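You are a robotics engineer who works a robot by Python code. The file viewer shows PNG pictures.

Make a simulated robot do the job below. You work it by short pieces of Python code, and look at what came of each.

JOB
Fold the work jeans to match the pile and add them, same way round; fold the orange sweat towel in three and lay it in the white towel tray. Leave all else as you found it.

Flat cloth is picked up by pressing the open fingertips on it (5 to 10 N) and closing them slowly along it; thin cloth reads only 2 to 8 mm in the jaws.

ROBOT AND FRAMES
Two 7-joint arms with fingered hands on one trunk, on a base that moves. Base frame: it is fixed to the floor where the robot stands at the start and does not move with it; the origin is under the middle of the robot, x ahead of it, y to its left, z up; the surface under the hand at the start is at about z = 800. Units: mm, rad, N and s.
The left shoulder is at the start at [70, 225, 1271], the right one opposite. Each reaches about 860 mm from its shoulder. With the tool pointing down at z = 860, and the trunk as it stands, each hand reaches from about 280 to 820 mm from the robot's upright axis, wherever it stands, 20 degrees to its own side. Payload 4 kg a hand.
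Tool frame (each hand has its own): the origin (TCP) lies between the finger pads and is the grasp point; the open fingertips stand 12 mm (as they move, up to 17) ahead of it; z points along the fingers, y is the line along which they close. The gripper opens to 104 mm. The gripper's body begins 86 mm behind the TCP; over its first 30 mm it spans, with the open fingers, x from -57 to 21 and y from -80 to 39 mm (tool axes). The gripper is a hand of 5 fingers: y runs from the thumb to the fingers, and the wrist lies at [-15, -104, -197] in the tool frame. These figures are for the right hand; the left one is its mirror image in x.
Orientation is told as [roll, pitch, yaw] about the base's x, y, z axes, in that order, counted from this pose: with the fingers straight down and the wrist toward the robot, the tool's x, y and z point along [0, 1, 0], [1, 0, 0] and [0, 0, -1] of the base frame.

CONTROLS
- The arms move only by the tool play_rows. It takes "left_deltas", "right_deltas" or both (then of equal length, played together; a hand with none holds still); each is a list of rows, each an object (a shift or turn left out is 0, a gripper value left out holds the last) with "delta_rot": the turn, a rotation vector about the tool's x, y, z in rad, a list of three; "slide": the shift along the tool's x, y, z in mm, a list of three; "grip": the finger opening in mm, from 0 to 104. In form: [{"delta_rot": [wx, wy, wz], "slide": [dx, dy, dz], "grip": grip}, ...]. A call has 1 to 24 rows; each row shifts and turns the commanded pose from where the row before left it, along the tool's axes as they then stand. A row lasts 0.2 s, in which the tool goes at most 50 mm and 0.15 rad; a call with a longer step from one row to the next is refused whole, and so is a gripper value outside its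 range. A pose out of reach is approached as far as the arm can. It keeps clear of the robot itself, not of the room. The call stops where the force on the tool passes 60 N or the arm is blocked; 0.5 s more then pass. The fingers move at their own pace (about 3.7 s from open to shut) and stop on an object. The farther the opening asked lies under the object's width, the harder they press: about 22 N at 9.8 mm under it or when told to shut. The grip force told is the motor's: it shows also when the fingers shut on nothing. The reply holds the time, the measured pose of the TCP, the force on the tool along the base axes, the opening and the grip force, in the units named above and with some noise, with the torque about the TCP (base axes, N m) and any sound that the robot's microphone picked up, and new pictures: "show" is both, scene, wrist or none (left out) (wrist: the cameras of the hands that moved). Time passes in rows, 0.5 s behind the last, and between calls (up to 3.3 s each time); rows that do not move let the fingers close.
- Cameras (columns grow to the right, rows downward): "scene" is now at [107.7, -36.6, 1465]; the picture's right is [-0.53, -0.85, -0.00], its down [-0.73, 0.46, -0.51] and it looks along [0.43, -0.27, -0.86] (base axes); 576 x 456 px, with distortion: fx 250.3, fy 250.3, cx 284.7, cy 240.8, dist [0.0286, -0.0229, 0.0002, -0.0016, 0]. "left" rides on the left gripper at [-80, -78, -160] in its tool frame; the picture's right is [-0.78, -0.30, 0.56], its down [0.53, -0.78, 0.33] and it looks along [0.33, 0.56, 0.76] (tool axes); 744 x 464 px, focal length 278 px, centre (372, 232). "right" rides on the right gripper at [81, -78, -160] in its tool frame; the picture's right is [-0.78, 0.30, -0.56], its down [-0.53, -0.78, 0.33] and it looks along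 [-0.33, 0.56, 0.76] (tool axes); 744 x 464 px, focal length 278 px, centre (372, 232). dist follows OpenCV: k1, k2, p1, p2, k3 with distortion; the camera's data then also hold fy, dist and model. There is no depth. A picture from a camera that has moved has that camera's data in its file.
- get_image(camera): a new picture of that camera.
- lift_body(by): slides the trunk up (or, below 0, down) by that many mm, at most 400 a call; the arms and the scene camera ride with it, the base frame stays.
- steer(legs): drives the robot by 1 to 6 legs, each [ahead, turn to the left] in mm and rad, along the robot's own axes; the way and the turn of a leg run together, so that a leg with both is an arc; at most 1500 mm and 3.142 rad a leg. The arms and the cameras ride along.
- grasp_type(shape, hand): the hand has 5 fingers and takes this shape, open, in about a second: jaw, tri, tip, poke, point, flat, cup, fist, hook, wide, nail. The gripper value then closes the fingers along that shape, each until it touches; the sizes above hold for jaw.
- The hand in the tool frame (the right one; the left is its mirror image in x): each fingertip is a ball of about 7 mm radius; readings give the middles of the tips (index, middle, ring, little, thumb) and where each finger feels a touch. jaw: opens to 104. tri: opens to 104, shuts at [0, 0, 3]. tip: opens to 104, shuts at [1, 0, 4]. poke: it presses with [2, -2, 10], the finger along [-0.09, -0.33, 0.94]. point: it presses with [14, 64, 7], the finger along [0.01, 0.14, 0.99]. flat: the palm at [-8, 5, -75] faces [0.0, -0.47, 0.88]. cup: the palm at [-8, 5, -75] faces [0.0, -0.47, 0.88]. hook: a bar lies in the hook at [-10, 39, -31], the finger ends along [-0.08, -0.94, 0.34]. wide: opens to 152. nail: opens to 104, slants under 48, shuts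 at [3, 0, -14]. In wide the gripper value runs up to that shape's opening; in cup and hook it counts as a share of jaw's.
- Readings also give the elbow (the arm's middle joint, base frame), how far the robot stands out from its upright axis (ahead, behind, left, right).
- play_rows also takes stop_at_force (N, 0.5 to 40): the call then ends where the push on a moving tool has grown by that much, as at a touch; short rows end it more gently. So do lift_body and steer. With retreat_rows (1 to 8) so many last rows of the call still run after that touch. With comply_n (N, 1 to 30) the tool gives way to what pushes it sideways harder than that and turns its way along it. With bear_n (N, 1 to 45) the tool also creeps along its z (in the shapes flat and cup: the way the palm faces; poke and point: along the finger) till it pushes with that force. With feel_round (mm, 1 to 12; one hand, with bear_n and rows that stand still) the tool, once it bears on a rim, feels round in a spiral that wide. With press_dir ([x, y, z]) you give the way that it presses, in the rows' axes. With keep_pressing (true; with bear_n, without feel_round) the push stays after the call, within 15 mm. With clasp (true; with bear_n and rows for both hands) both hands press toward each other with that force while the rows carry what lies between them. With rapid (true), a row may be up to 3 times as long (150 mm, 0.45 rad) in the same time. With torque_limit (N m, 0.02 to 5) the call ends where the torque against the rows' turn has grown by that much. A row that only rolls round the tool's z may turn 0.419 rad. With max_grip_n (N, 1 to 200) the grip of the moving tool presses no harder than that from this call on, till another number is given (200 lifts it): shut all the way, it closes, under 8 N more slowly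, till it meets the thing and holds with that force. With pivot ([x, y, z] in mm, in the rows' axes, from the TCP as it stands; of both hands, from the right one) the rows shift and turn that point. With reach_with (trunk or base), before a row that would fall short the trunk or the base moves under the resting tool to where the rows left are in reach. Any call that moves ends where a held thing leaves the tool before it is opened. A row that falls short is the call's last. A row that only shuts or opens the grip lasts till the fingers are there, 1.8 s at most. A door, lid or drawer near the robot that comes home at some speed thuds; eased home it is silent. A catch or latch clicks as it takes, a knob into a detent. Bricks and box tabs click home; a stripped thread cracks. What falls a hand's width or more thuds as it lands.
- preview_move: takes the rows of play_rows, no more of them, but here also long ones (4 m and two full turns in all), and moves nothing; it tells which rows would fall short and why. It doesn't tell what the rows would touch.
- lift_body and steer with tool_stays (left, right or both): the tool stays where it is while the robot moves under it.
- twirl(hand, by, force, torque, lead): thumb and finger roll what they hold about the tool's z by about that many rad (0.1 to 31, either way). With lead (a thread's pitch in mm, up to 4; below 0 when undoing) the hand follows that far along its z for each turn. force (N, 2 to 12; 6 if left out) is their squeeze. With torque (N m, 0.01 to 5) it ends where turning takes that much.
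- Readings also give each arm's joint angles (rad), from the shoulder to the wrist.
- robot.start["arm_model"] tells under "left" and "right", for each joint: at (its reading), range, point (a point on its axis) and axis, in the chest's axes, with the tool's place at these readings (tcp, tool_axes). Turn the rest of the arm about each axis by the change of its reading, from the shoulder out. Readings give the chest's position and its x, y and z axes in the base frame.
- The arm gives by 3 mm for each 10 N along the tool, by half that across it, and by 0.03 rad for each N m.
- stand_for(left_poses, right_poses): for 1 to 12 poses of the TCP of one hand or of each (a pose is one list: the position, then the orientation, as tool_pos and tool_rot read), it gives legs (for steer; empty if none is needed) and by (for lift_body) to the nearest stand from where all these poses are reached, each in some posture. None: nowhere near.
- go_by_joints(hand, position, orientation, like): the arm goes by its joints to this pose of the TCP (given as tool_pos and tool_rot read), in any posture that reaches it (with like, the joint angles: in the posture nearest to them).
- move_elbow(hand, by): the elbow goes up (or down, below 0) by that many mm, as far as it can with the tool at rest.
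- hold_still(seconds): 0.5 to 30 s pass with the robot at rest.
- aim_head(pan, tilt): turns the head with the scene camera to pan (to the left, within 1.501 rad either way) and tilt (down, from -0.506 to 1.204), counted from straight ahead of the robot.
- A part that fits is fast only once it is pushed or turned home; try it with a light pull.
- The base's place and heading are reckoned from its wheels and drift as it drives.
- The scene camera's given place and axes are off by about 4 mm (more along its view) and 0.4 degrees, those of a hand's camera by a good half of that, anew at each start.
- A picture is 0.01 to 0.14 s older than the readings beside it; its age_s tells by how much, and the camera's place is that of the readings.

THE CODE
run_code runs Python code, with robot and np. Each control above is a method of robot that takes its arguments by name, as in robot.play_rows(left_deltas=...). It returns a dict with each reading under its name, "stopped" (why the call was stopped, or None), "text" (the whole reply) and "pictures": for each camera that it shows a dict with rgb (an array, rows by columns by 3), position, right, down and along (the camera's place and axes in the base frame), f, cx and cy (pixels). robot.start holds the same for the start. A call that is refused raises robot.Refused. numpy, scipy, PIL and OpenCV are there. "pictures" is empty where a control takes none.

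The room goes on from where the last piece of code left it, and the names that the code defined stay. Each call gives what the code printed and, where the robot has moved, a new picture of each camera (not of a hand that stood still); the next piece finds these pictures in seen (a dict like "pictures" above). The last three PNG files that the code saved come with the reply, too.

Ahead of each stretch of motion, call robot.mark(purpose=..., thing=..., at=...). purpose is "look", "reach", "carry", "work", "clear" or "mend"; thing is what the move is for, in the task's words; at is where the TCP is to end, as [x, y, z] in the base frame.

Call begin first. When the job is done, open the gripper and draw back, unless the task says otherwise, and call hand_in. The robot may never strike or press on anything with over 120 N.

Request:
begin()

```text
The code runs in /workdir/runs/start0.
clock: 0.0
left_tool_pos: [372.0, -24.2, 955.8]
left_tool_rot: [0.0, 0.002, 0.002]
left_force: [0.0, 0.0, 0.0]
left_torque: [0.0, 0.0, 0.0]
left_width: 104.0
left_gripper_force: 0.1
left_shape: jaw
left_fingertips: [[-6.5, 58.2, 3.5], [10.8, 59.1, 4.2], [28.1, 60.1, -0.1], [42.7, 57.9, -18.7], [-0.1, -59.3, 1.5]]
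left_joint angles: [0.11, -0.117, -0.866, 2.194, -0.494, -1.869, 0.609]
left_elbow: [119.0, 171.0, 949.0]
right_tool_pos: [379.8, -478.6, 990.1]
right_tool_rot: [0.002, 0.0, 0.0]
right_force: [0.0, 0.0, 0.0]
right_torque: [0.0, 0.0, 0.0]
right_width: 103.6
right_gripper_force: 0.1
right_shape: jaw
right_fingertips: [[6.9, 58.3, 2.7], [-10.6, 59.2, 4.1], [-28.2, 59.3, -0.1], [-43.2, 57.0, -18.6], [-0.9, -58.7, 2.1]]
right_joint angles: [0.562, 1.941, -1.117, 2.121, 1.15, -0.372, 0.618]
right_elbow: [23.0, -540.0, 1363.0]
trunk travel left (down, up): [-766.0, 174.0]
robot x, y, heading: [1.3, -2.1, -0.002]
stands out: [460.0, 270.0, 310.0, 600.0]
chest position: [0.1, -0.6, 1271.0]
chest axes: [[1.0, 0.0, -0.0001], [0.0, 1.0, 0.0002], [0.0001, -0.0002, 1.0]]
head pan, tilt: [-0.557, 1.038]
at 0 s; pictures: scene, right, left
```

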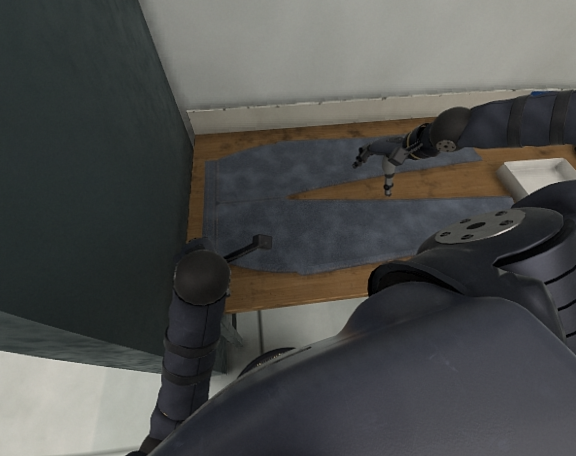

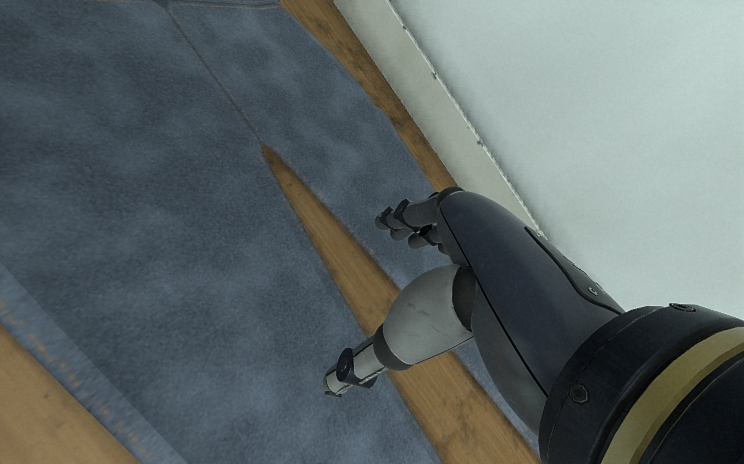

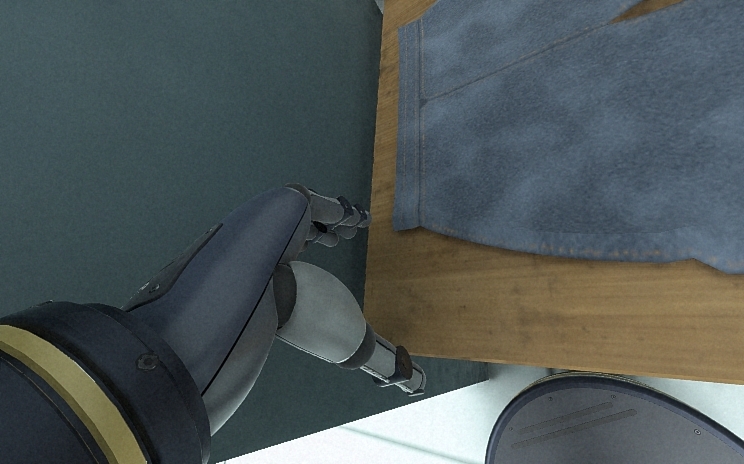

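```python
from PIL import Image
import json
s=robot.start
print(s.keys())
for k,v in s['pictures'].items():
    print(k,{a:(b if a!='rgb' else b.shape) for a,b in v.items()})
print(s['arm_model'])
Image.fromarray(s['pictures']['scene']['rgb']).resize((1440,1140),Image.LANCZOS).save('s0.png')
```

```text
dict_keys(['stopped', 'text', 'clock', 'left_tool_pos', 'left_tool_rot', 'left_force', 'left_torque', 'left_width', 'left_gripper_force', 'left_shape', 'left_fingertips', 'left_joint angles', 'left_elbow', 'right_tool_pos', 'right_tool_rot', 'right_force', 'right_torque', 'right_width', 'right_gripper_force', 'right_shape', 'right_fingertips', 'right_joint angles', 'right_elbow', 'trunk travel left (down, up)', 'robot x, y, heading', 'stands out', 'chest position', 'chest axes', 'head pan, tilt', 'pictures', 'arm_model'])
scene {'position': array([ 107.7,  -36.6, 1465. ]), 'right': array([-5.289e-01, -8.487e-01, -1.000e-04]), 'down': array([-0.7316,  0.456 , -0.5067]), 'along': array([ 0.4301, -0.2679, -0.8621]), 'f': 250.3, 'cx': 284.7, 'cy': 240.8, 'fy': 250.3, 'dist': array([ 0.0286, -0.0229,  0.0002, -0.0016,  0.    ]), 'model': 'radial', 'age_s': 0.028, 'rgb': (456, 576, 3)}
right {'position': array([ 301.7, -398.3, 1150. ]), 'right': array([ 0.2955, -0.7773,  0.5555]), 'down': array([-0.7774, -0.5336, -0.3331]), 'along': array([ 0.5554, -0.3334, -0.7619]), 'f': 278.2, 'cx': 372.0, 'cy': 232.0, 'age_s': 0.035, 'rgb': (464, 744, 3)}
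left {'position': array([ 295.1, -104.8, 1115.4]), 'right': array([-0.297 , -0.7766, -0.5556]), 'down': array([-0.7778,  0.5342, -0.331 ]), 'along': array([ 0.5539,  0.3339, -0.7626]), 'f': 278.2, 'cx': 372.0, 'cy': 232.0, 'age_s': 0.041, 'rgb': (464, 744, 3)}
{'left': {'at': [0.10961, -0.11746, -0.86551, 2.19458, -0.49428, -1.86855, 0.60842], 'range': [[-1.15192, 2.96706], [-0.40143, 2.56563], [-2.56563, 2.56563], [0.03491, 2.51327], [-2.86234, 2.86234], [-2.00713, 2.00713], [-3.00197, 3.00197]], 'point': [[69.9, 155.3, 0.0], [69.9, 225.3, 0.0], [80.6, 213.6, -97.7], [118.4, 171.4, -322.5], [172.4, 106.6, -266.6], [267.6, -8.3, -117.7], [300.7, -8.4, -161.7]], 'axis': [[0.0, -1.0, 0.0002], [0.994, 0.0, 0.1094], [-0.1087, 0.1175, 0.9871], [-0.7652, -0.6438, -0.0076], [-0.4516, 0.5451, -0.7063], [-0.456, -0.8215, -0.3425], [-0.6007, 0.0001, 0.7995]], 'slides': [False, False, False, False, False, False, False], 'tcp': [371.8, -23.4, -315.1], 'tool_axes': [[-0.0012, 1.0, -0.001], [1.0, 0.0012, -0.0015], [-0.0015, -0.001, -1.0]]}, 'right': {'at': [0.56182, 1.94081, -1.11753, 2.1211, 1.15035, -0.37088, 0.6175], 'range': [[-1.15192, 2.96706], [-0.40143, 2.56563], [-2.56563, 2.56563], [0.03491, 2.51327], [-2.86234, 2.86234], [-2.00713, 2.00713], [-3.00197, 3.00197]], 'point': [[69.9, -154.7, 0.1], [69.9, -224.7, 0.1], [50.8, -317.0, 30.4], [22.6, -538.9, 91.7], [107.0, -537.3, 35.8], [275.1, -493.0, -83.5], [308.2, -493.0, -127.4]], 'axis': [[0.0, -1.0, 0.0002], [-0.8462, -0.0001, -0.5329], [-0.1927, -0.9322, 0.3062], [0.5432, 0.1586, 0.8245], [0.7974, 0.2102, -0.5657], [0.4618, -0.816, 0.3477], [0.6023, 0.0007, -0.7983]], 'slides': [False, False, False, False, False, False, False], 'tcp': [379.6, -477.8, -280.6], 'tool_axes': [[0.0005, 1.0, 0.0012], [1.0, -0.0005, 0.0006], [0.0006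, 0.0012, -1.0]]}}
at 0 s; pictures: s0.png
```

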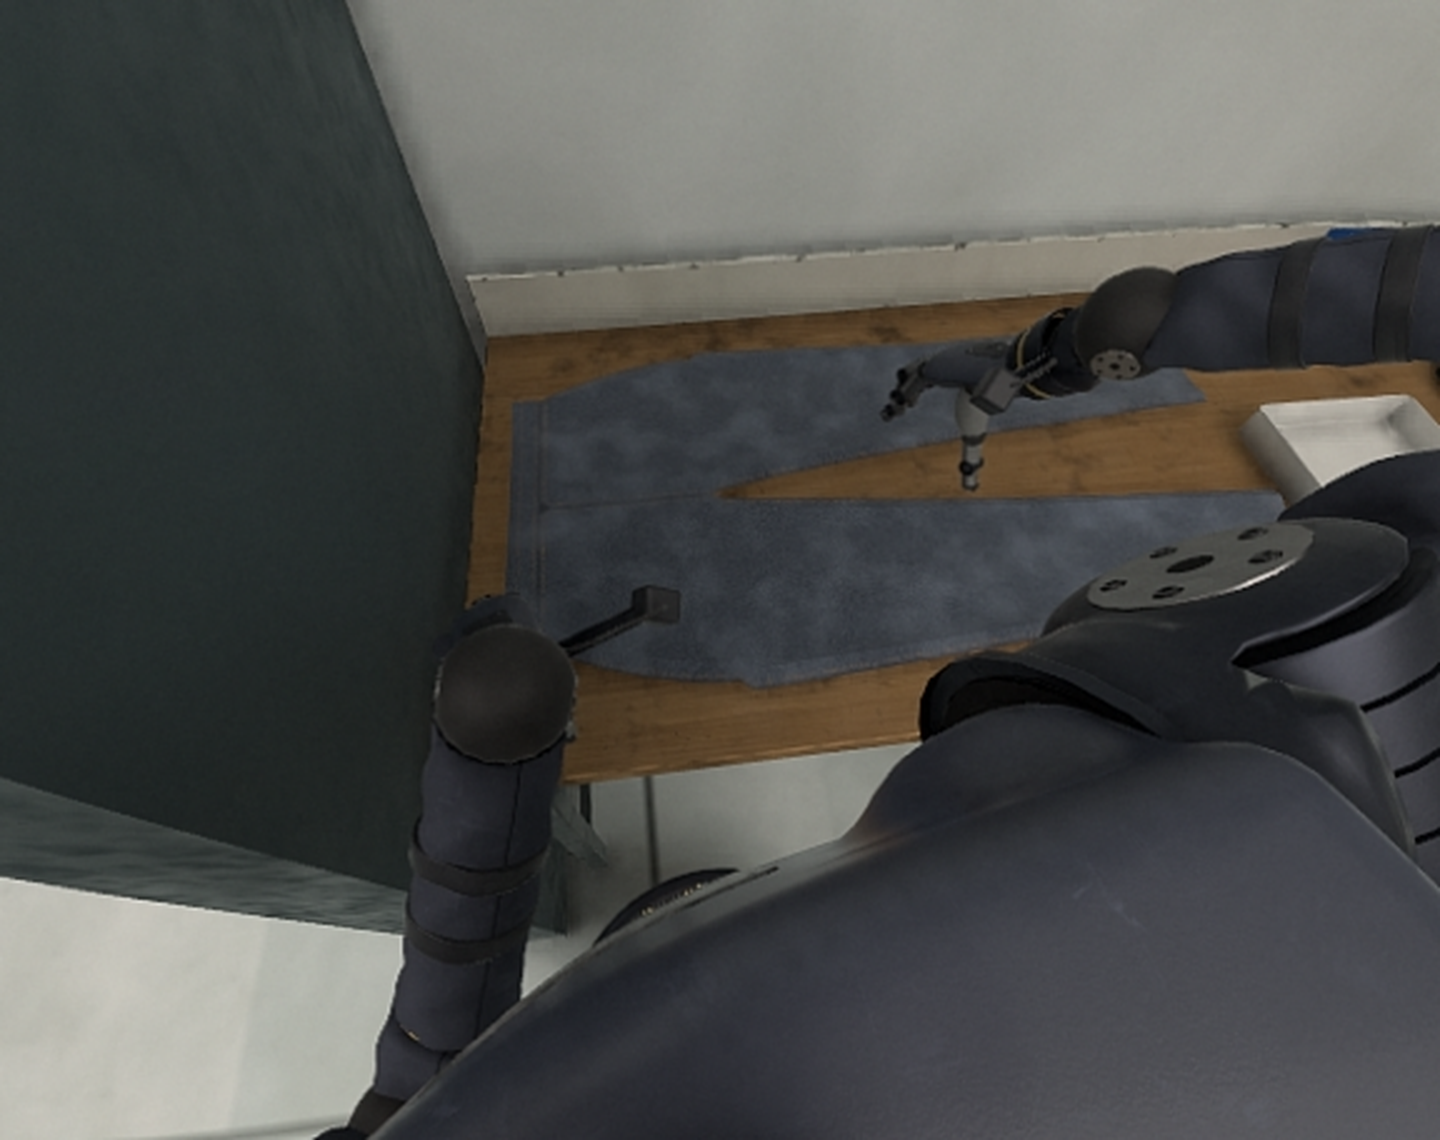

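```python
import cv2
def ray(p,u,v):
    if 'dist' in p:
        K=np.array([[p['f'],0,p['cx']],[0,p.get('fy',p['f']),p['cy']],[0,0,1]])
        xy=cv2.undistortPoints(np.array([[[u,v]]],float),K,np.array(p['dist']))[0,0]
    else:
        xy=[(u-p['cx'])/p['f'],(v-p['cy'])/p['f']]
    return np.array(p['along'])+xy[0]*np.array(p['right'])+xy[1]*np.array(p['down'])
def hit(p,u,v,z=800):
    d=ray(p,u,v); o=np.array(p['position']); return o+d*(z-o[2])/d[2]
def proj(p,P):
    P=np.asarray(P,float); d=P-np.array(p['position'])
    Z=d@np.array(p['along']); x=d@np.array(p['right'])/Z; y=d@np.array(p['down'])/Z
    if 'dist' in p:
        k1,k2,p1,p2,k3=p['dist']; r2=x*x+y*y; c=1+k1*r2+k2*r2*r2+k3*r2**3
        x,y=x*c+2*p1*x*y+p2*(r2+2*x*x), y*c+p1*(r2+2*y*y)+2*p2*x*y
    return np.stack([p['f']*x+p['cx'],p.get('fy',p['f'])*y+p['cy']],-1)
def big(p,name,k=2.5,box=None):
    im=Image.fromarray(p['rgb'])
    if box: im=im.crop(box)
    im.resize((int(im.width*k),int(im.height*k)),Image.LANCZOS).save(name)
S0=s['pictures']['scene']
for n,(u,v) in dict(tfl=(488,338),tfr=(1085,294),tnl=(565,781),tnr=(918,742),wfar=(513,404),crotch=(720,494),hemfarin=(1205,402),hemnearin=(1278,492)).items():
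    print(n,hit(S0,u/2.5,v/2.5).round())
robot.mark(purpose="look",thing="the pile and the orange towel",at=[380,-479,990])
r=robot.aim_head(pan=-1.25,tilt=0.6)
S1=r['pictures']['scene']; big(S1,'s1.png')
```

```text
tfl [1053. -198.  800.]
tfr [  621. -1113.   800.]
tnl [336.   3. 800.]
tnr [ 171. -340.  800.]
wfar [ 891. -173.  800.]
crotch [ 579. -344.  800.]
hemfarin [  343. -1060.   800.]
hemnearin [ 178. -994.  800.]
at 1 s; pictures: scene, s1.png
```

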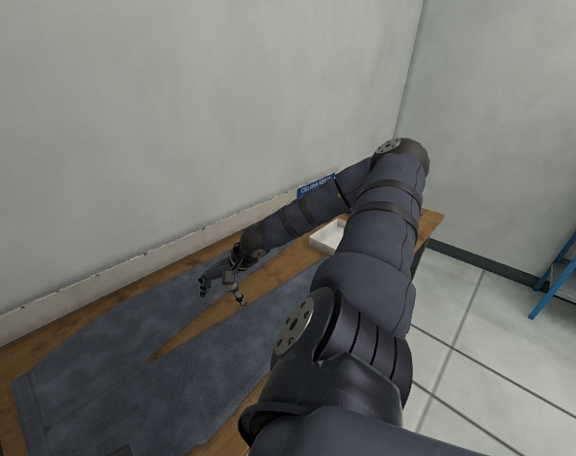

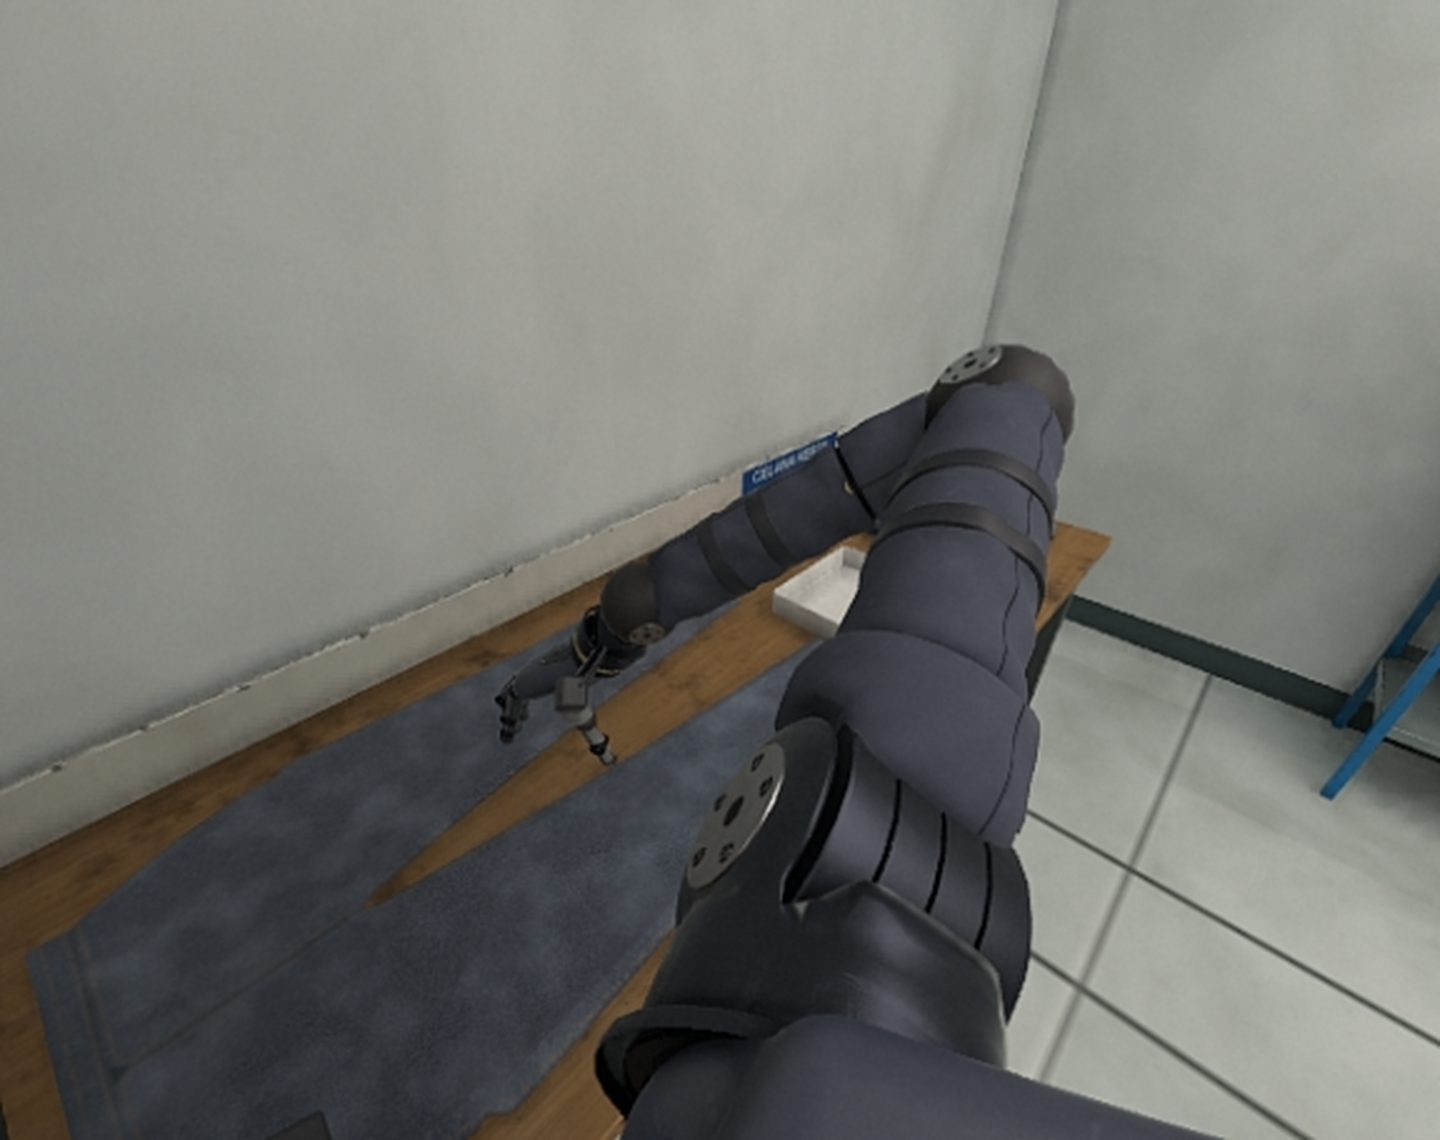

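```python
robot.mark(purpose="look",thing="the pile and the orange towel",at=[380,-479,990])
r=robot.move_elbow(hand="right",by=-330)
print(r['text'])
r=robot.get_image(camera="scene")
S2=r['pictures']['scene']; big(S2,'s2.png')
big(S2,'s2z.png',6,(260,140,480,300))
```

```text
clock: 5.2
left_tool_pos: [372.0, -24.4, 955.7]
left_tool_rot: [0.0, 0.002, 0.002]
left_force: [-0.2, -1.0, -0.4]
left_torque: [-0.1, -0.1, 0.16]
left_width: 104.0
left_gripper_force: 0.1
left_shape: jaw
left_fingertips: [[-6.5, 58.2, 3.5], [10.8, 59.1, 4.2], [28.1, 60.1, -0.1], [42.7, 57.9, -18.7], [-0.1, -59.3, 1.5]]
left_joint angles: [0.11, -0.12, -0.866, 2.196, -0.496, -1.871, 0.606]
left_elbow: [119.0, 170.0, 948.0]
right_tool_pos: [379.9, -478.8, 990.2]
right_tool_rot: [0.003, 0.0, 0.0]
right_force: [-0.2, -0.9, 1.5]
right_torque: [0.18, 0.12, 0.1]
right_width: 103.6
right_gripper_force: 0.0
right_shape: jaw
right_fingertips: [[6.9, 58.3, 2.7], [-10.6, 59.2, 4.1], [-28.2, 59.3, -0.1], [-43.2, 57.0, -18.6], [-0.9, -58.7, 2.1]]
right_joint angles: [2.777, 2.396, -2.419, 2.121, 0.995, -1.435, -0.059]
right_elbow: [1.0, -459.0, 1047.0]
trunk travel left (down, up): [-766.0, 174.0]
robot x, y, heading: [1.3, -2.1, -0.002]
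stands out: [460.0, 270.0, 310.0, 540.0]
chest position: [0.1, -0.8, 1270.2]
chest axes: [[1.0, 0.0001, 0.0], [-0.0001, 1.0, 0.0003], [0.0, -0.0003, 1.0]]
head pan, tilt: [-1.251, 0.599]
at 5 s; pictures: scene, s2.png, s2z.png
```

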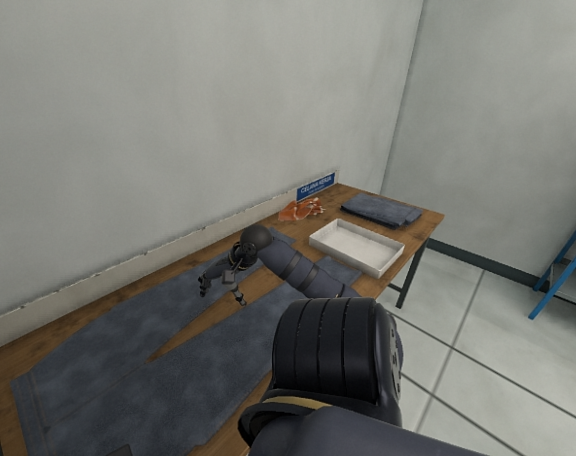

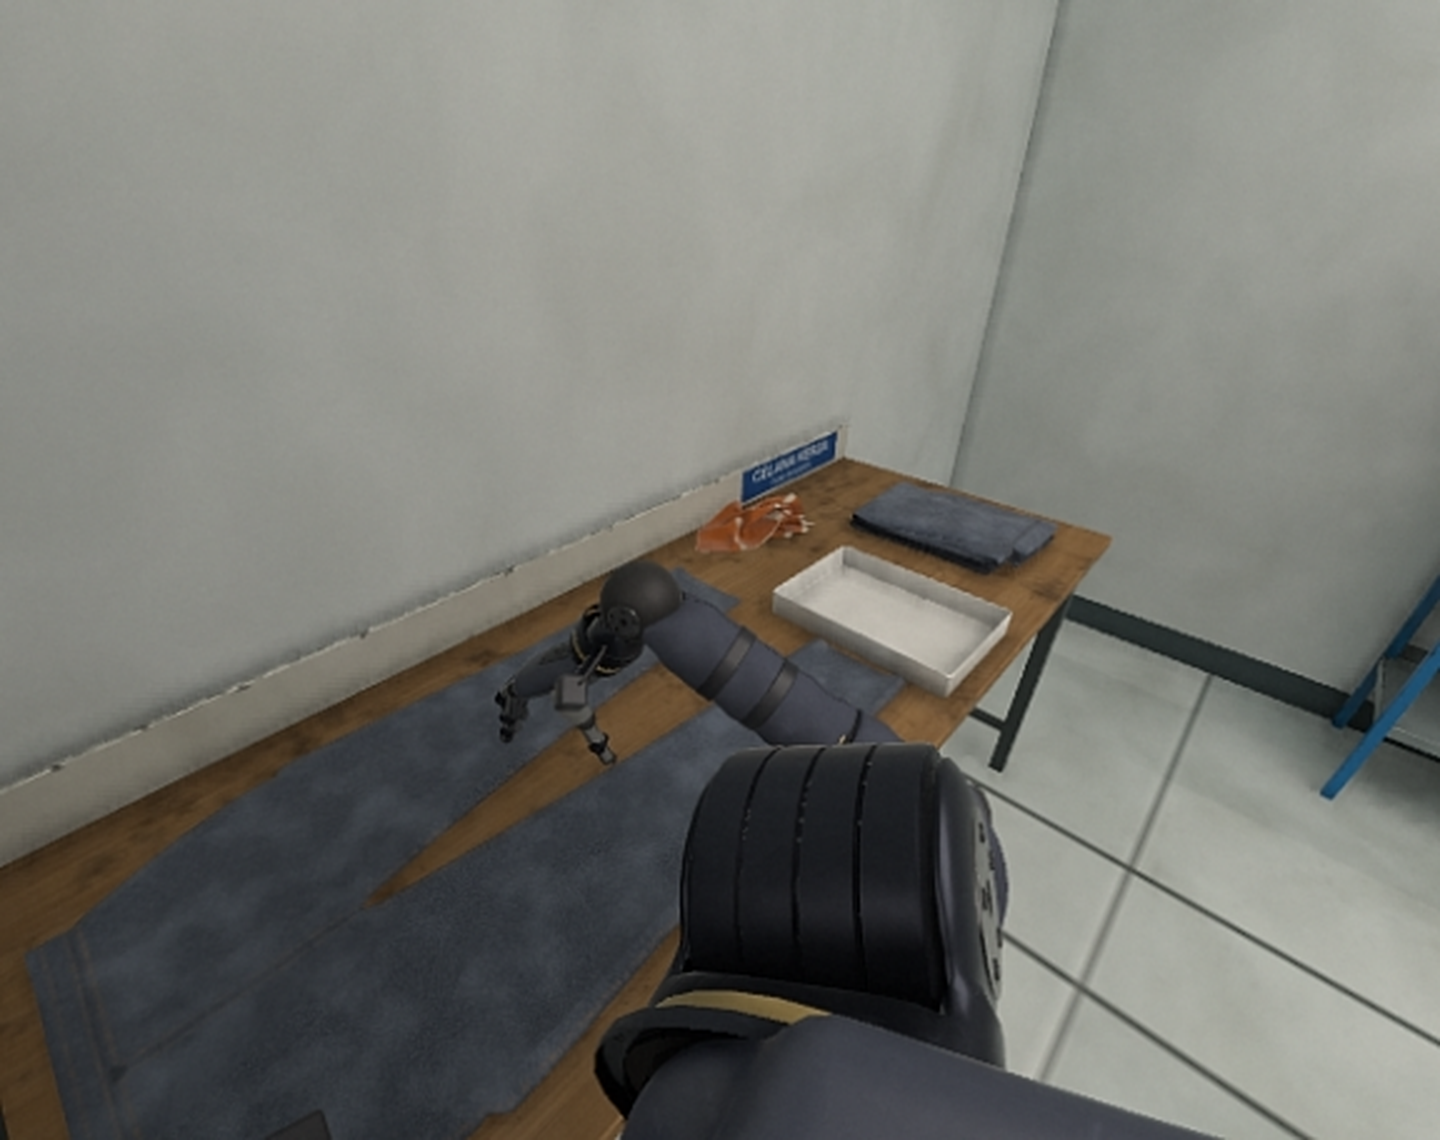

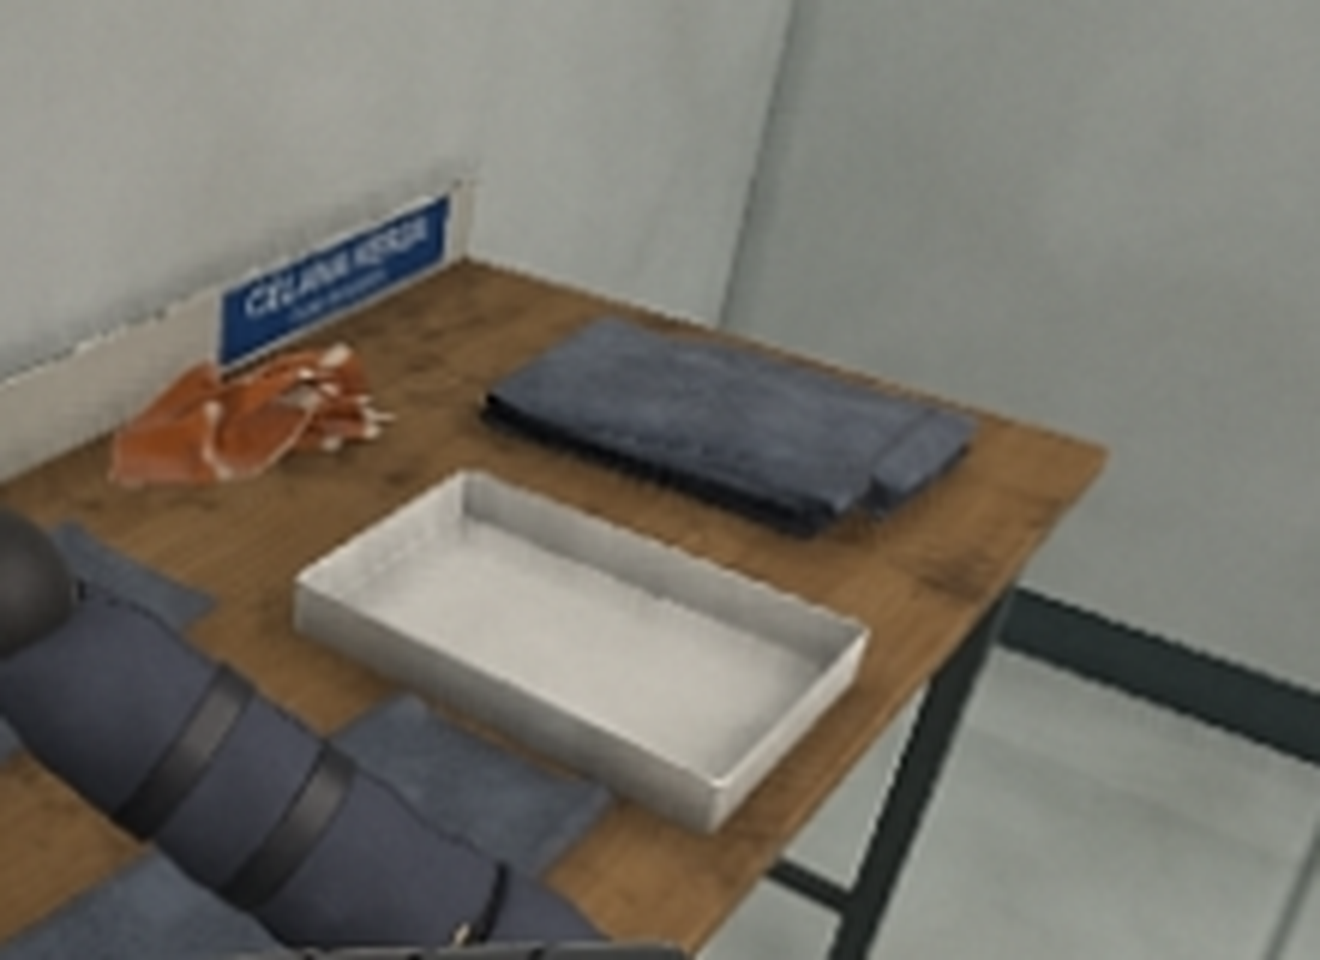

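```python
for n,(u,v) in dict(tfr=(260+468/6,140+258/6),tnr=(260+1108/6,140+450/6),e1=(260+690/6,140+945/6),tray_nl=(260+712/6,140+832/6),tray_fl=(260+297/6,140+630/6)).items():
    print(n,hit(S2,u,v).round())
TH=-0.448
def setT(th):
    global TH,EA,EB
    TH=th; EA=np.array([np.cos(th),np.sin(th),0]); EB=np.array([-np.sin(th),np.cos(th),0])
setT(TH)
def W(a,b,z=800): return a*EA+b*EB+np.array([0,0,z])
def T(P): P=np.asarray(P,float); return np.array([P@EA,P@EB,P[2]])
from PIL import ImageDraw
def top(p,name=None,a0=250,a1=1100,b0=-1900,b1=350,z=800,k=0.7,grid=100,gain=1.0):
    w=int((b1-b0)*k); h=int((a1-a0)*k)
    bb,aa=np.meshgrid(b1-(np.arange(w)+.5)/k,a1-(np.arange(h)+.5)/k)
    P=aa[...,None]*EA+bb[...,None]*EB+np.array([0,0,z])
    uv=proj(p,P).astype(np.float32)
    d=P-np.array(p['position']); Z=d@np.array(p['along'])
    bad=(Z<=1)|(np.linalg.norm(d,axis=-1)>Z*2.1)
    uv[bad]=-10
    img=cv2.remap(p['rgb'],uv[...,0],uv[...,1],cv2.INTER_CUBIC)
    img=np.clip(img.astype(float)*gain,0,255).astype(np.uint8)
    im=Image.fromarray(img)
    if grid:
        dr=ImageDraw.Draw(im,'RGBA')
        for a in range(int(np.ceil(a0/grid))*grid,int(a1)+1,grid):
            y=(a1-a)*k; dr.line([(0,y),(w,y)],fill=(255,255,0,60)); dr.text((2,y),str(a),fill=(255,255,0,255))
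        for b in range(int(np.ceil(b0/grid))*grid,int(b1)+1,grid):
            x=(b1-b)*k; dr.line([(x,0),(x,h)],fill=(255,255,0,60)); dr.text((x+2,2),str(b),fill=(255,255,0,255))
    if name: im.save(name)
    return im
top(S0,'t0.png',gain=1.4);top(S2,'t2.png',gain=1.4)
top(S2,'t3.png',a0=250,a1=1100,b0=-1800,b1=-700,z=825,k=1.3,gain=1.4)
```

```text
tfr [  262. -1909.   800.]
tnr [ -398. -1601.   800.]
e1 [ -36. -809.  800.]
tray_nl [ -47. -919.  800.]
tray_fl [  275. -1061.   800.]
at 5 s; pictures: t0.png, t2.png, t3.png
```

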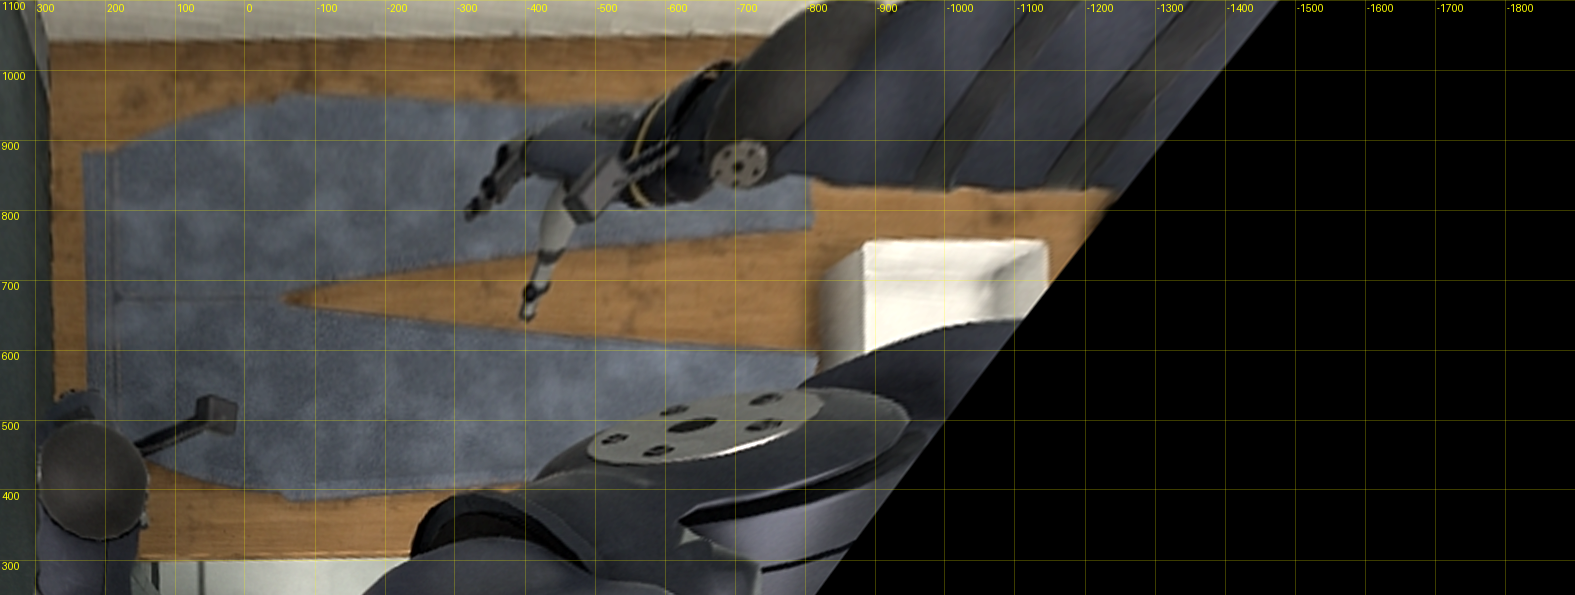

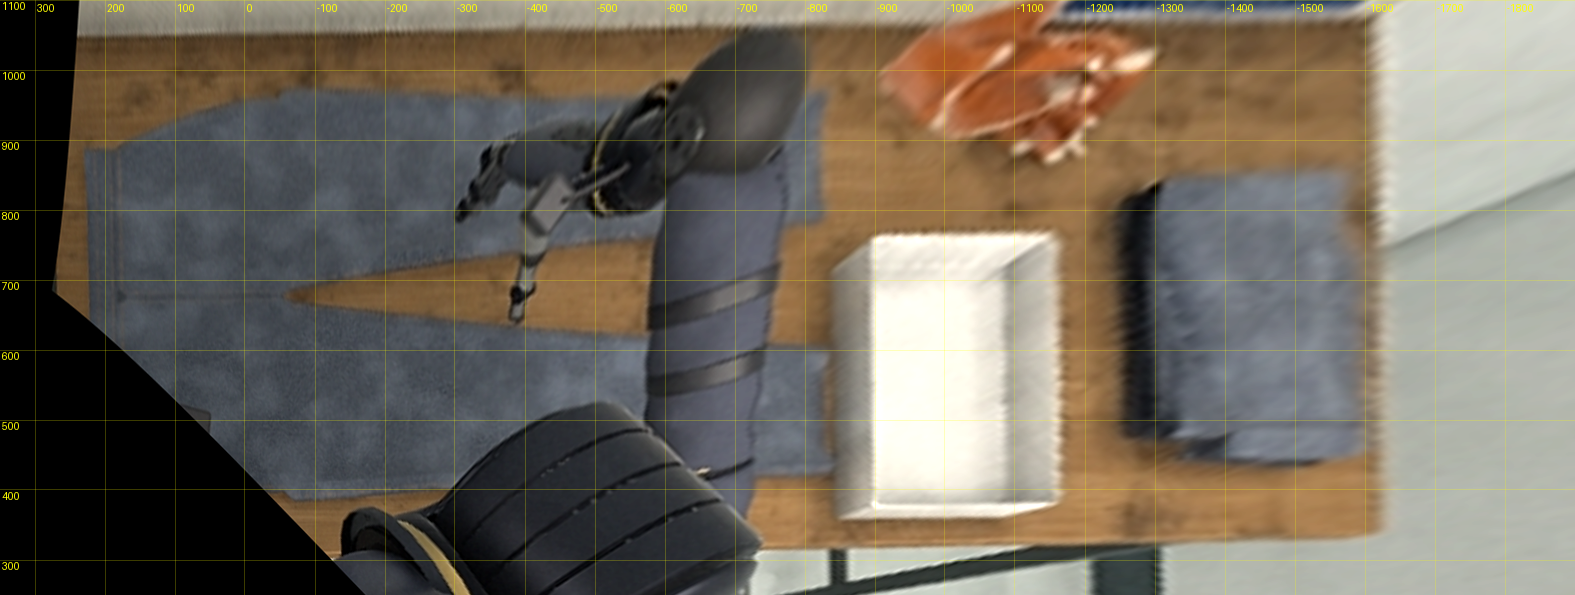

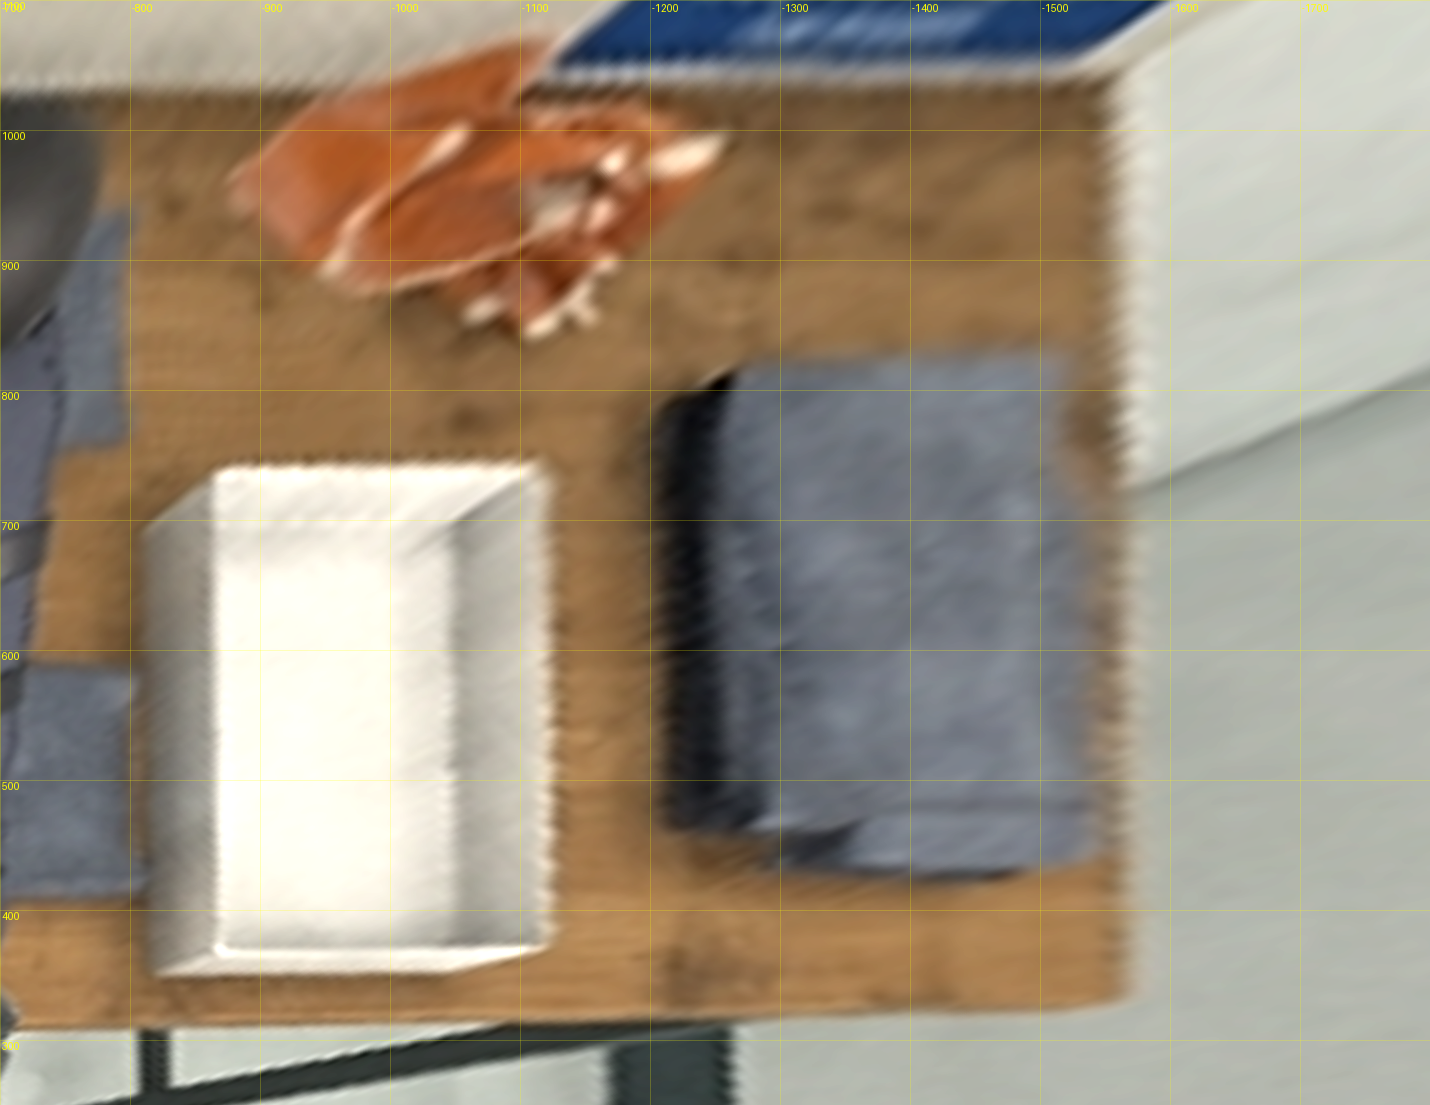

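```python
from scipy.spatial.transform import Rotation as Rot, Slerp
from scipy.optimize import least_squares
AM=s['arm_model']
R0=np.array([[0,1,0],[1,0,0],[0,0,-1]],float).T
def rpy2R(rpy): return Rot.from_euler('xyz',rpy).as_matrix()@R0
def R2rpy(R): return Rot.from_matrix(R@R0.T).as_euler('xyz')
def rod(ax,t):
    ax=np.asarray(ax,float); ax=ax/np.linalg.norm(ax); K=np.array([[0,-ax[2],ax[1]],[ax[2],0,-ax[0]],[-ax[1],ax[0],0]])
    return np.eye(3)+np.sin(t)*K+(1-np.cos(t))*K@K
def fk(h,q,full=False):
    m=AM[h]; R=np.eye(3); t=np.zeros(3); pts=[]; axs=[]
    for i in range(7):
        p=np.array(m['point'][i]); pts.append(R@p+t); axs.append(R@np.array(m['axis'][i]))
        Ri=rod(m['axis'][i],q[i]-m['at'][i]); t=R@(p-Ri@p)+t; R=R@Ri
    P=R@np.array(m['tcp'])+t; Rt=R@np.array(m['tool_axes']).T
    return (P,Rt,np.array(pts),np.array(axs)) if full else (P,Rt)
print(fk('right',[2.777, 2.396, -2.419, 2.121, 0.995, -1.435, -0.059],True)[:3])
for h in ('left','right'):
    P,Rt,pts,_=fk(h,[0,0,0,0.035,0,0,0],True); print(h,P.round(),pts.round(),np.linalg.norm(pts[5]-pts[1]))
    print([round(np.linalg.norm(fk(h,[0,0,0,e,0,0,0],True)[2][5]-pts[1])) for e in (0.035,.1,.2,.3,.4,.6,1,1.5,2,2.5)])
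# cabinet front
print('cab',T(hit(S0,568/2.5,935/2.5,0)).round(), T(hit(S0,565/2.5,781/2.5,800)).round())
print('leg',T(hit(S2,997/2.5,770/2.5,0)).round(), 'ladder',T(hit(S2,1328/2.5,798/2.5,0)).round(),T(hit(S2,1340/2.5,725/2.5,0)).round(),'wall',T(hit(S2,1068/2.5,620/2.5,0)).round())
def avg(cam,n=8):
    ps=[robot.get_image(camera=cam)['pictures'][cam] for i in range(n)]
    p=dict(ps[-1]); p['rgb']=np.mean([q['rgb'] for q in ps],0).round().astype(np.uint8); return p
S2a=avg('scene',6)
p=dict(S2a); p['rgb']=np.clip((S2a['rgb']/255.)**0.7*300-40,0,255).astype(np.uint8)
big(p,'s2z.png',14,(330,180,440,240))
big(S2a,'s2y.png',5,(330,200,576,400))
```

```text
(array([ 379.82401285, -478.22714667, -279.08829067]), array([[ 4.80364910e-04,  9.99999212e-01,  1.39827011e-03],
       [ 9.99999951e-01, -4.81389513e-04,  1.24756827e-03],
       [ 1.24794096e-03,  1.39826964e-03, -9.99999144e-01]]), array([[ 6.99000000e+01, -1.54700000e+02,  1.00000000e-01],
       [ 6.99111926e+01, -2.24699996e+02,  1.22409881e-01],
       [ 4.40119852e+01, -2.91881088e+02, -6.78343549e+01],
       [ 6.60627484e-01, -4.58388496e+02, -2.23360825e+02],
       [ 9.16020306e+01, -4.80918996e+02, -1.84984168e+02],
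       [ 2.75183188e+02, -4.93457737e+02, -8.20602718e+01],
       [ 3.08302021e+02, -4.93435763e+02, -1.25946060e+02]]))
left [  53.  210. -862.] [[  70.  155.    0.]
 [  70.  225.   -0.]
 [  70.  225.  -99.]
 [  90.  225. -330.]
 [  73.  225. -430.]
 [  81.  225. -640.]
 [  83.  225. -695.]] 640.539856351562
[641, 641, 641, 639, 635, 623, 581, 496, 380, 240]
right [  53. -210. -862.] [[  70. -155.    0.]
 [  70. -225.    0.]
 [  70. -225.  -99.]
 [  90. -225. -330.]
 [  73. -225. -430.]
 [  81. -225. -641.]
 [  83. -225. -696.]] 640.7724493884483
[641, 641, 641, 639, 635, 623, 581, 496, 380, 241]
cab [212. 300.   0.] [301. 148. 800.]
leg [  379. -1574.     0.] ladder [ -363. -2143.     0.] [ -359. -2546.    -0.] wall [  501. -2534.     0.]
at 5 s; pictures: s2z.png, s2y.png
```

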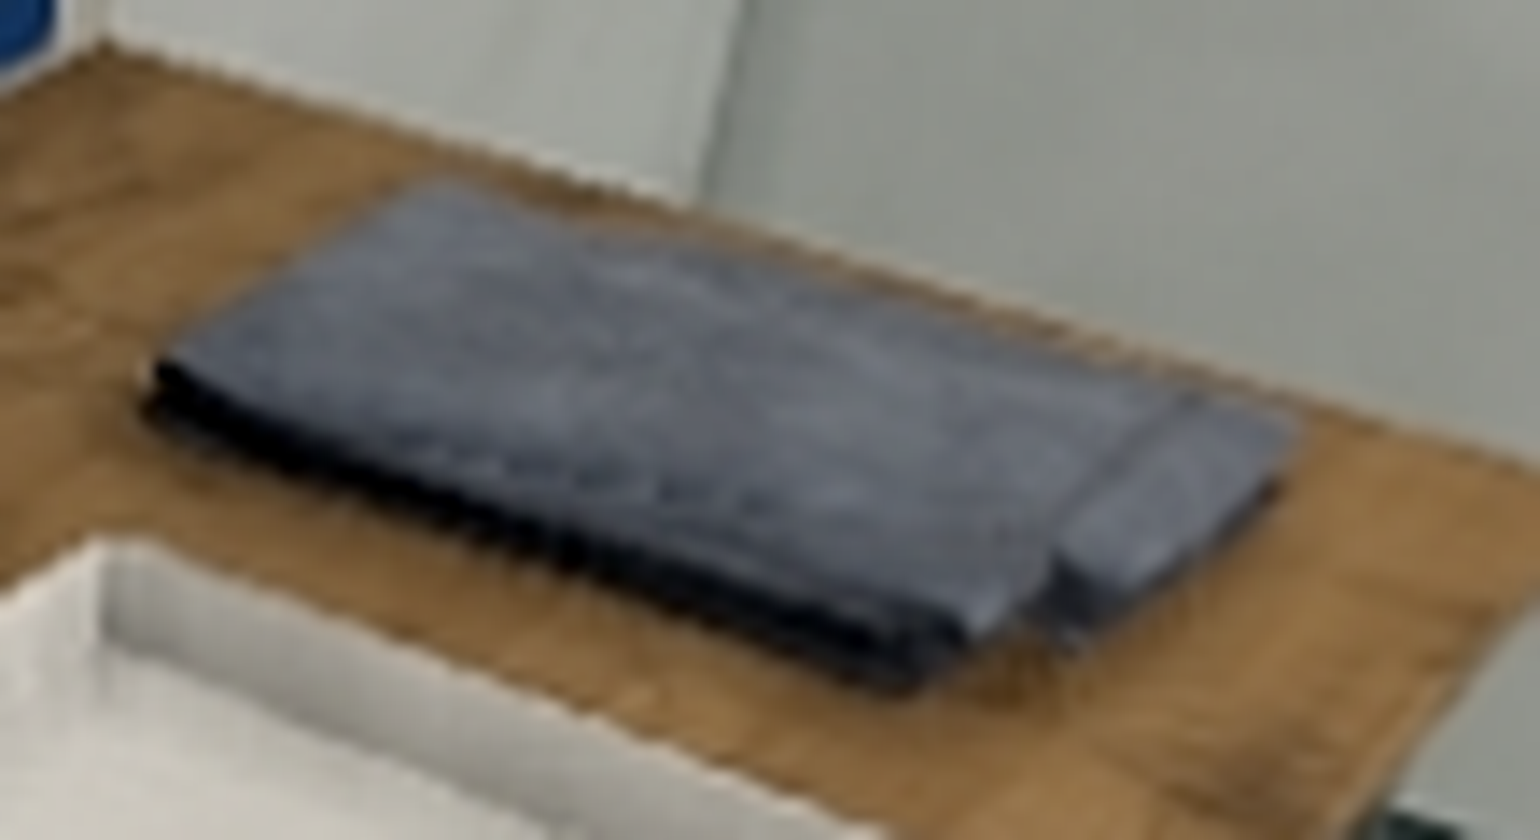

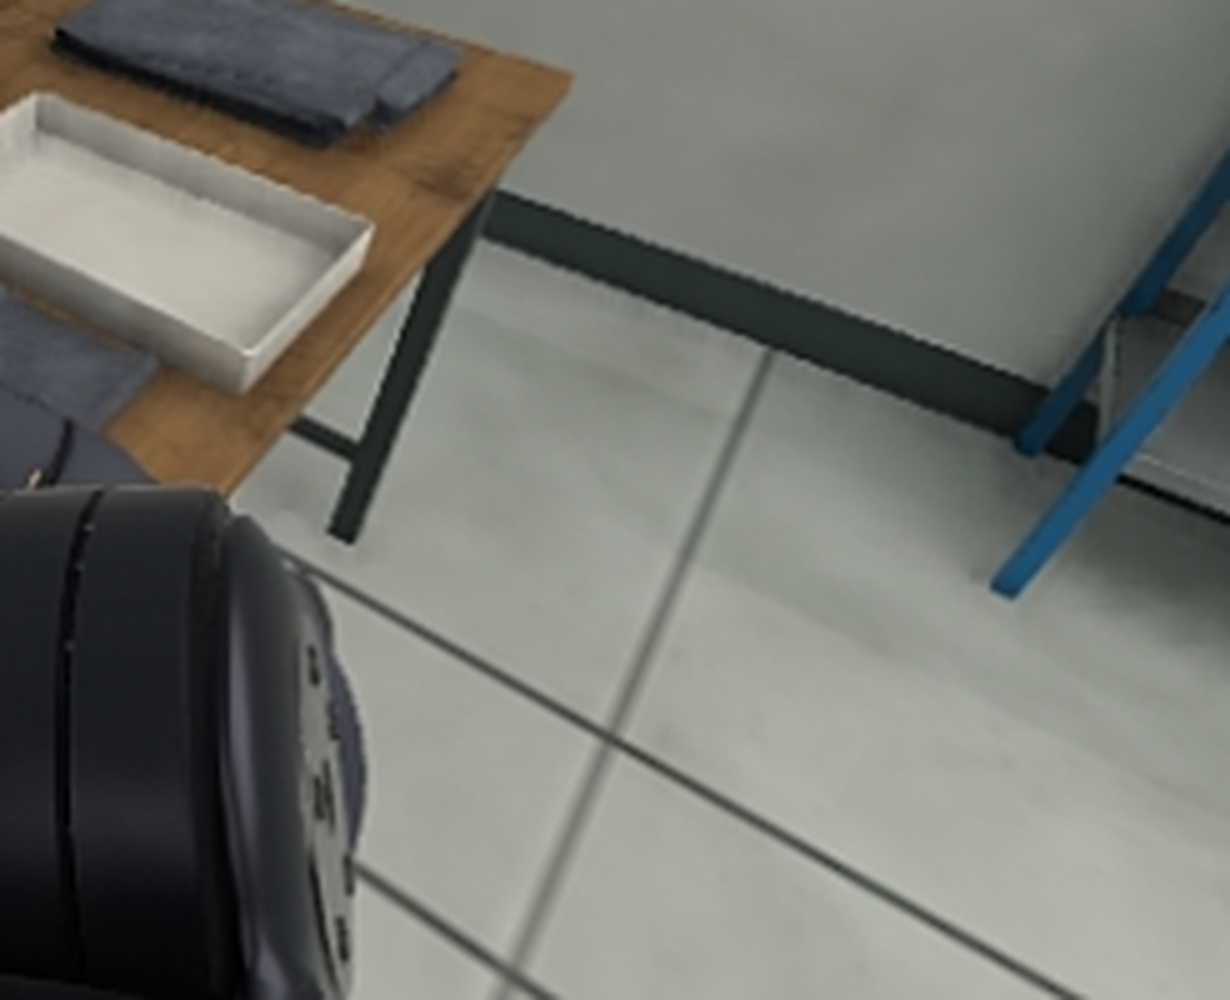

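```python
def ik(h,P,R,q0,elbow=None,we=0.02,margin=0.08):
    rg=np.array(AM[h]['range']); lo=rg[:,0]+margin; hi=rg[:,1]-margin
    q0=np.clip(q0,lo+1e-3,hi-1e-3)
    def f(q):
        p,Rt,pts,_=fk(h,q,True)
        e=[p-P,Rot.from_matrix(Rt@R.T).as_rotvec()*300,(q-q0)*0.3]
        if elbow is not None: e.append((pts[3]-elbow)*we)
        return np.concatenate(e)
    r=least_squares(f,q0,bounds=(lo,hi)); p,Rt,pts,_=fk(h,r.x,True)
    return r.x,np.linalg.norm(p-P),np.linalg.norm(Rot.from_matrix(Rt@R.T).as_rotvec()),pts
np.set_printoptions(suppress=True,precision=2,linewidth=160)
for P in ([430,-330,-280],[450,-400,-280]):
  for el in ([0,-450,-200],[50,-350,-300]):
    q,e,er,pts=ik('right',np.array(P),rpy2R([0,0,0]),np.array([-0.36,0.75,0.72,2.1,1.0,-1.4,0]),np.array(el)); print(q,e,er,pts[3])
# reach test for far pinches
for a0,b0,zs in ((110,-350,1120),(130,-350,1120),(130,-350,1070),(150,-350,1120)):
    for h,(a,b,yaw) in dict(left=(872,170,0.3),right=(925,-750,-0.15)).items():
        sg=1 if h=='left' else -1
        P=np.array([a-a0,b-b0,812-zs]); q,e,er,pts=ik(h,P,rpy2R([0,0,yaw]),np.array([1.2,0.4,0,0.6,0,-1,0]),margin=0.02)
        print(a0,zs,h,q,round(e,1),round(er,3),np.linalg.norm(pts[5]-pts[1]).round())
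L0=s['pictures']['left']
for z in (150,200,250,300,350):
    print(z,[hit(L0,u,v,z)[:2].round().tolist() for u,v in [(487,463),(497,412),(545,375),(640,378),(700,404),(743,435)]])
p=dict(L0); big(p,'l0.png',4,(400,300,744,464))
```

```text
[-0.06  0.85  0.11  2.31  0.7  -1.48  0.48] 0.03783239615983604 9.39593484466923e-05 [  76.64 -475.06 -215.83]
[ 0.04  0.43  0.27  2.31  0.51 -1.74  0.1 ] 0.026387380738110658 6.350710346541438e-05 [ 101.57 -366.12 -297.13]
[-0.1   0.88  0.27  2.13  0.83 -1.4   0.27] 0.03142791796999572 7.780080993998022e-05 [  69.11 -481.65 -208.04]
[ 0.09  0.47  0.43  2.13  0.61 -1.7  -0.07] 0.03172538314115425 7.676582789605706e-05 [ 114.62 -380.94 -287.89]
110 1120 left [ 1.31  0.43  0.1   0.12  0.12 -0.8  -0.19] 13.7 0.027 641.0
110 1120 right [ 1.33  0.28 -0.26  0.12  0.39 -0.77 -0.12] 23.1 0.044 641.0
130 1120 left [ 1.31  0.44  0.11  0.13  0.13 -0.82 -0.21] 0.5 0.001 641.0
130 1120 right [ 1.33  0.28 -0.09  0.12  0.25 -0.8  -0.15] 8.8 0.017 641.0
130 1070 left [ 1.25  0.44  0.1   0.4   0.15 -1.04 -0.17] 0.0 0.0 635.0
130 1070 right [ 1.41  0.27 -0.    0.12  0.14 -0.89 -0.15] 3.8 0.008 641.0
150 1120 left [ 1.06  0.45  0.13  0.59  0.2  -1.05 -0.16] 0.0 0.0 624.0
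150 1120 right [ 1.18  0.27  0.06  0.42  0.14 -0.97 -0.15] 0.0 0.0 634.0
150 [[132.0, 243.0], [230.0, 155.0], [272.0, -10.0], [203.0, -193.0], [130.0, -254.0], [68.0, -277.0]]
200 [[140.0, 225.0], [233.0, 142.0], [273.0, -15.0], [208.0, -188.0], [139.0, -247.0], [80.0, -268.0]]
250 [[148.0, 207.0], [237.0, 128.0], [274.0, -20.0], [213.0, -184.0], [147.0, -239.0], [92.0, -260.0]]
300 [[157.0, 189.0], [240.0, 115.0], [276.0, -25.0], [217.0, -179.0], [156.0, -231.0], [104.0, -251.0]]
350 [[165.0, 171.0], [243.0, 102.0], [277.0, -30.0], [222.0, -174.0], [164.0, -223.0], [115.0, -242.0]]
at 5 s; pictures: l0.png
```

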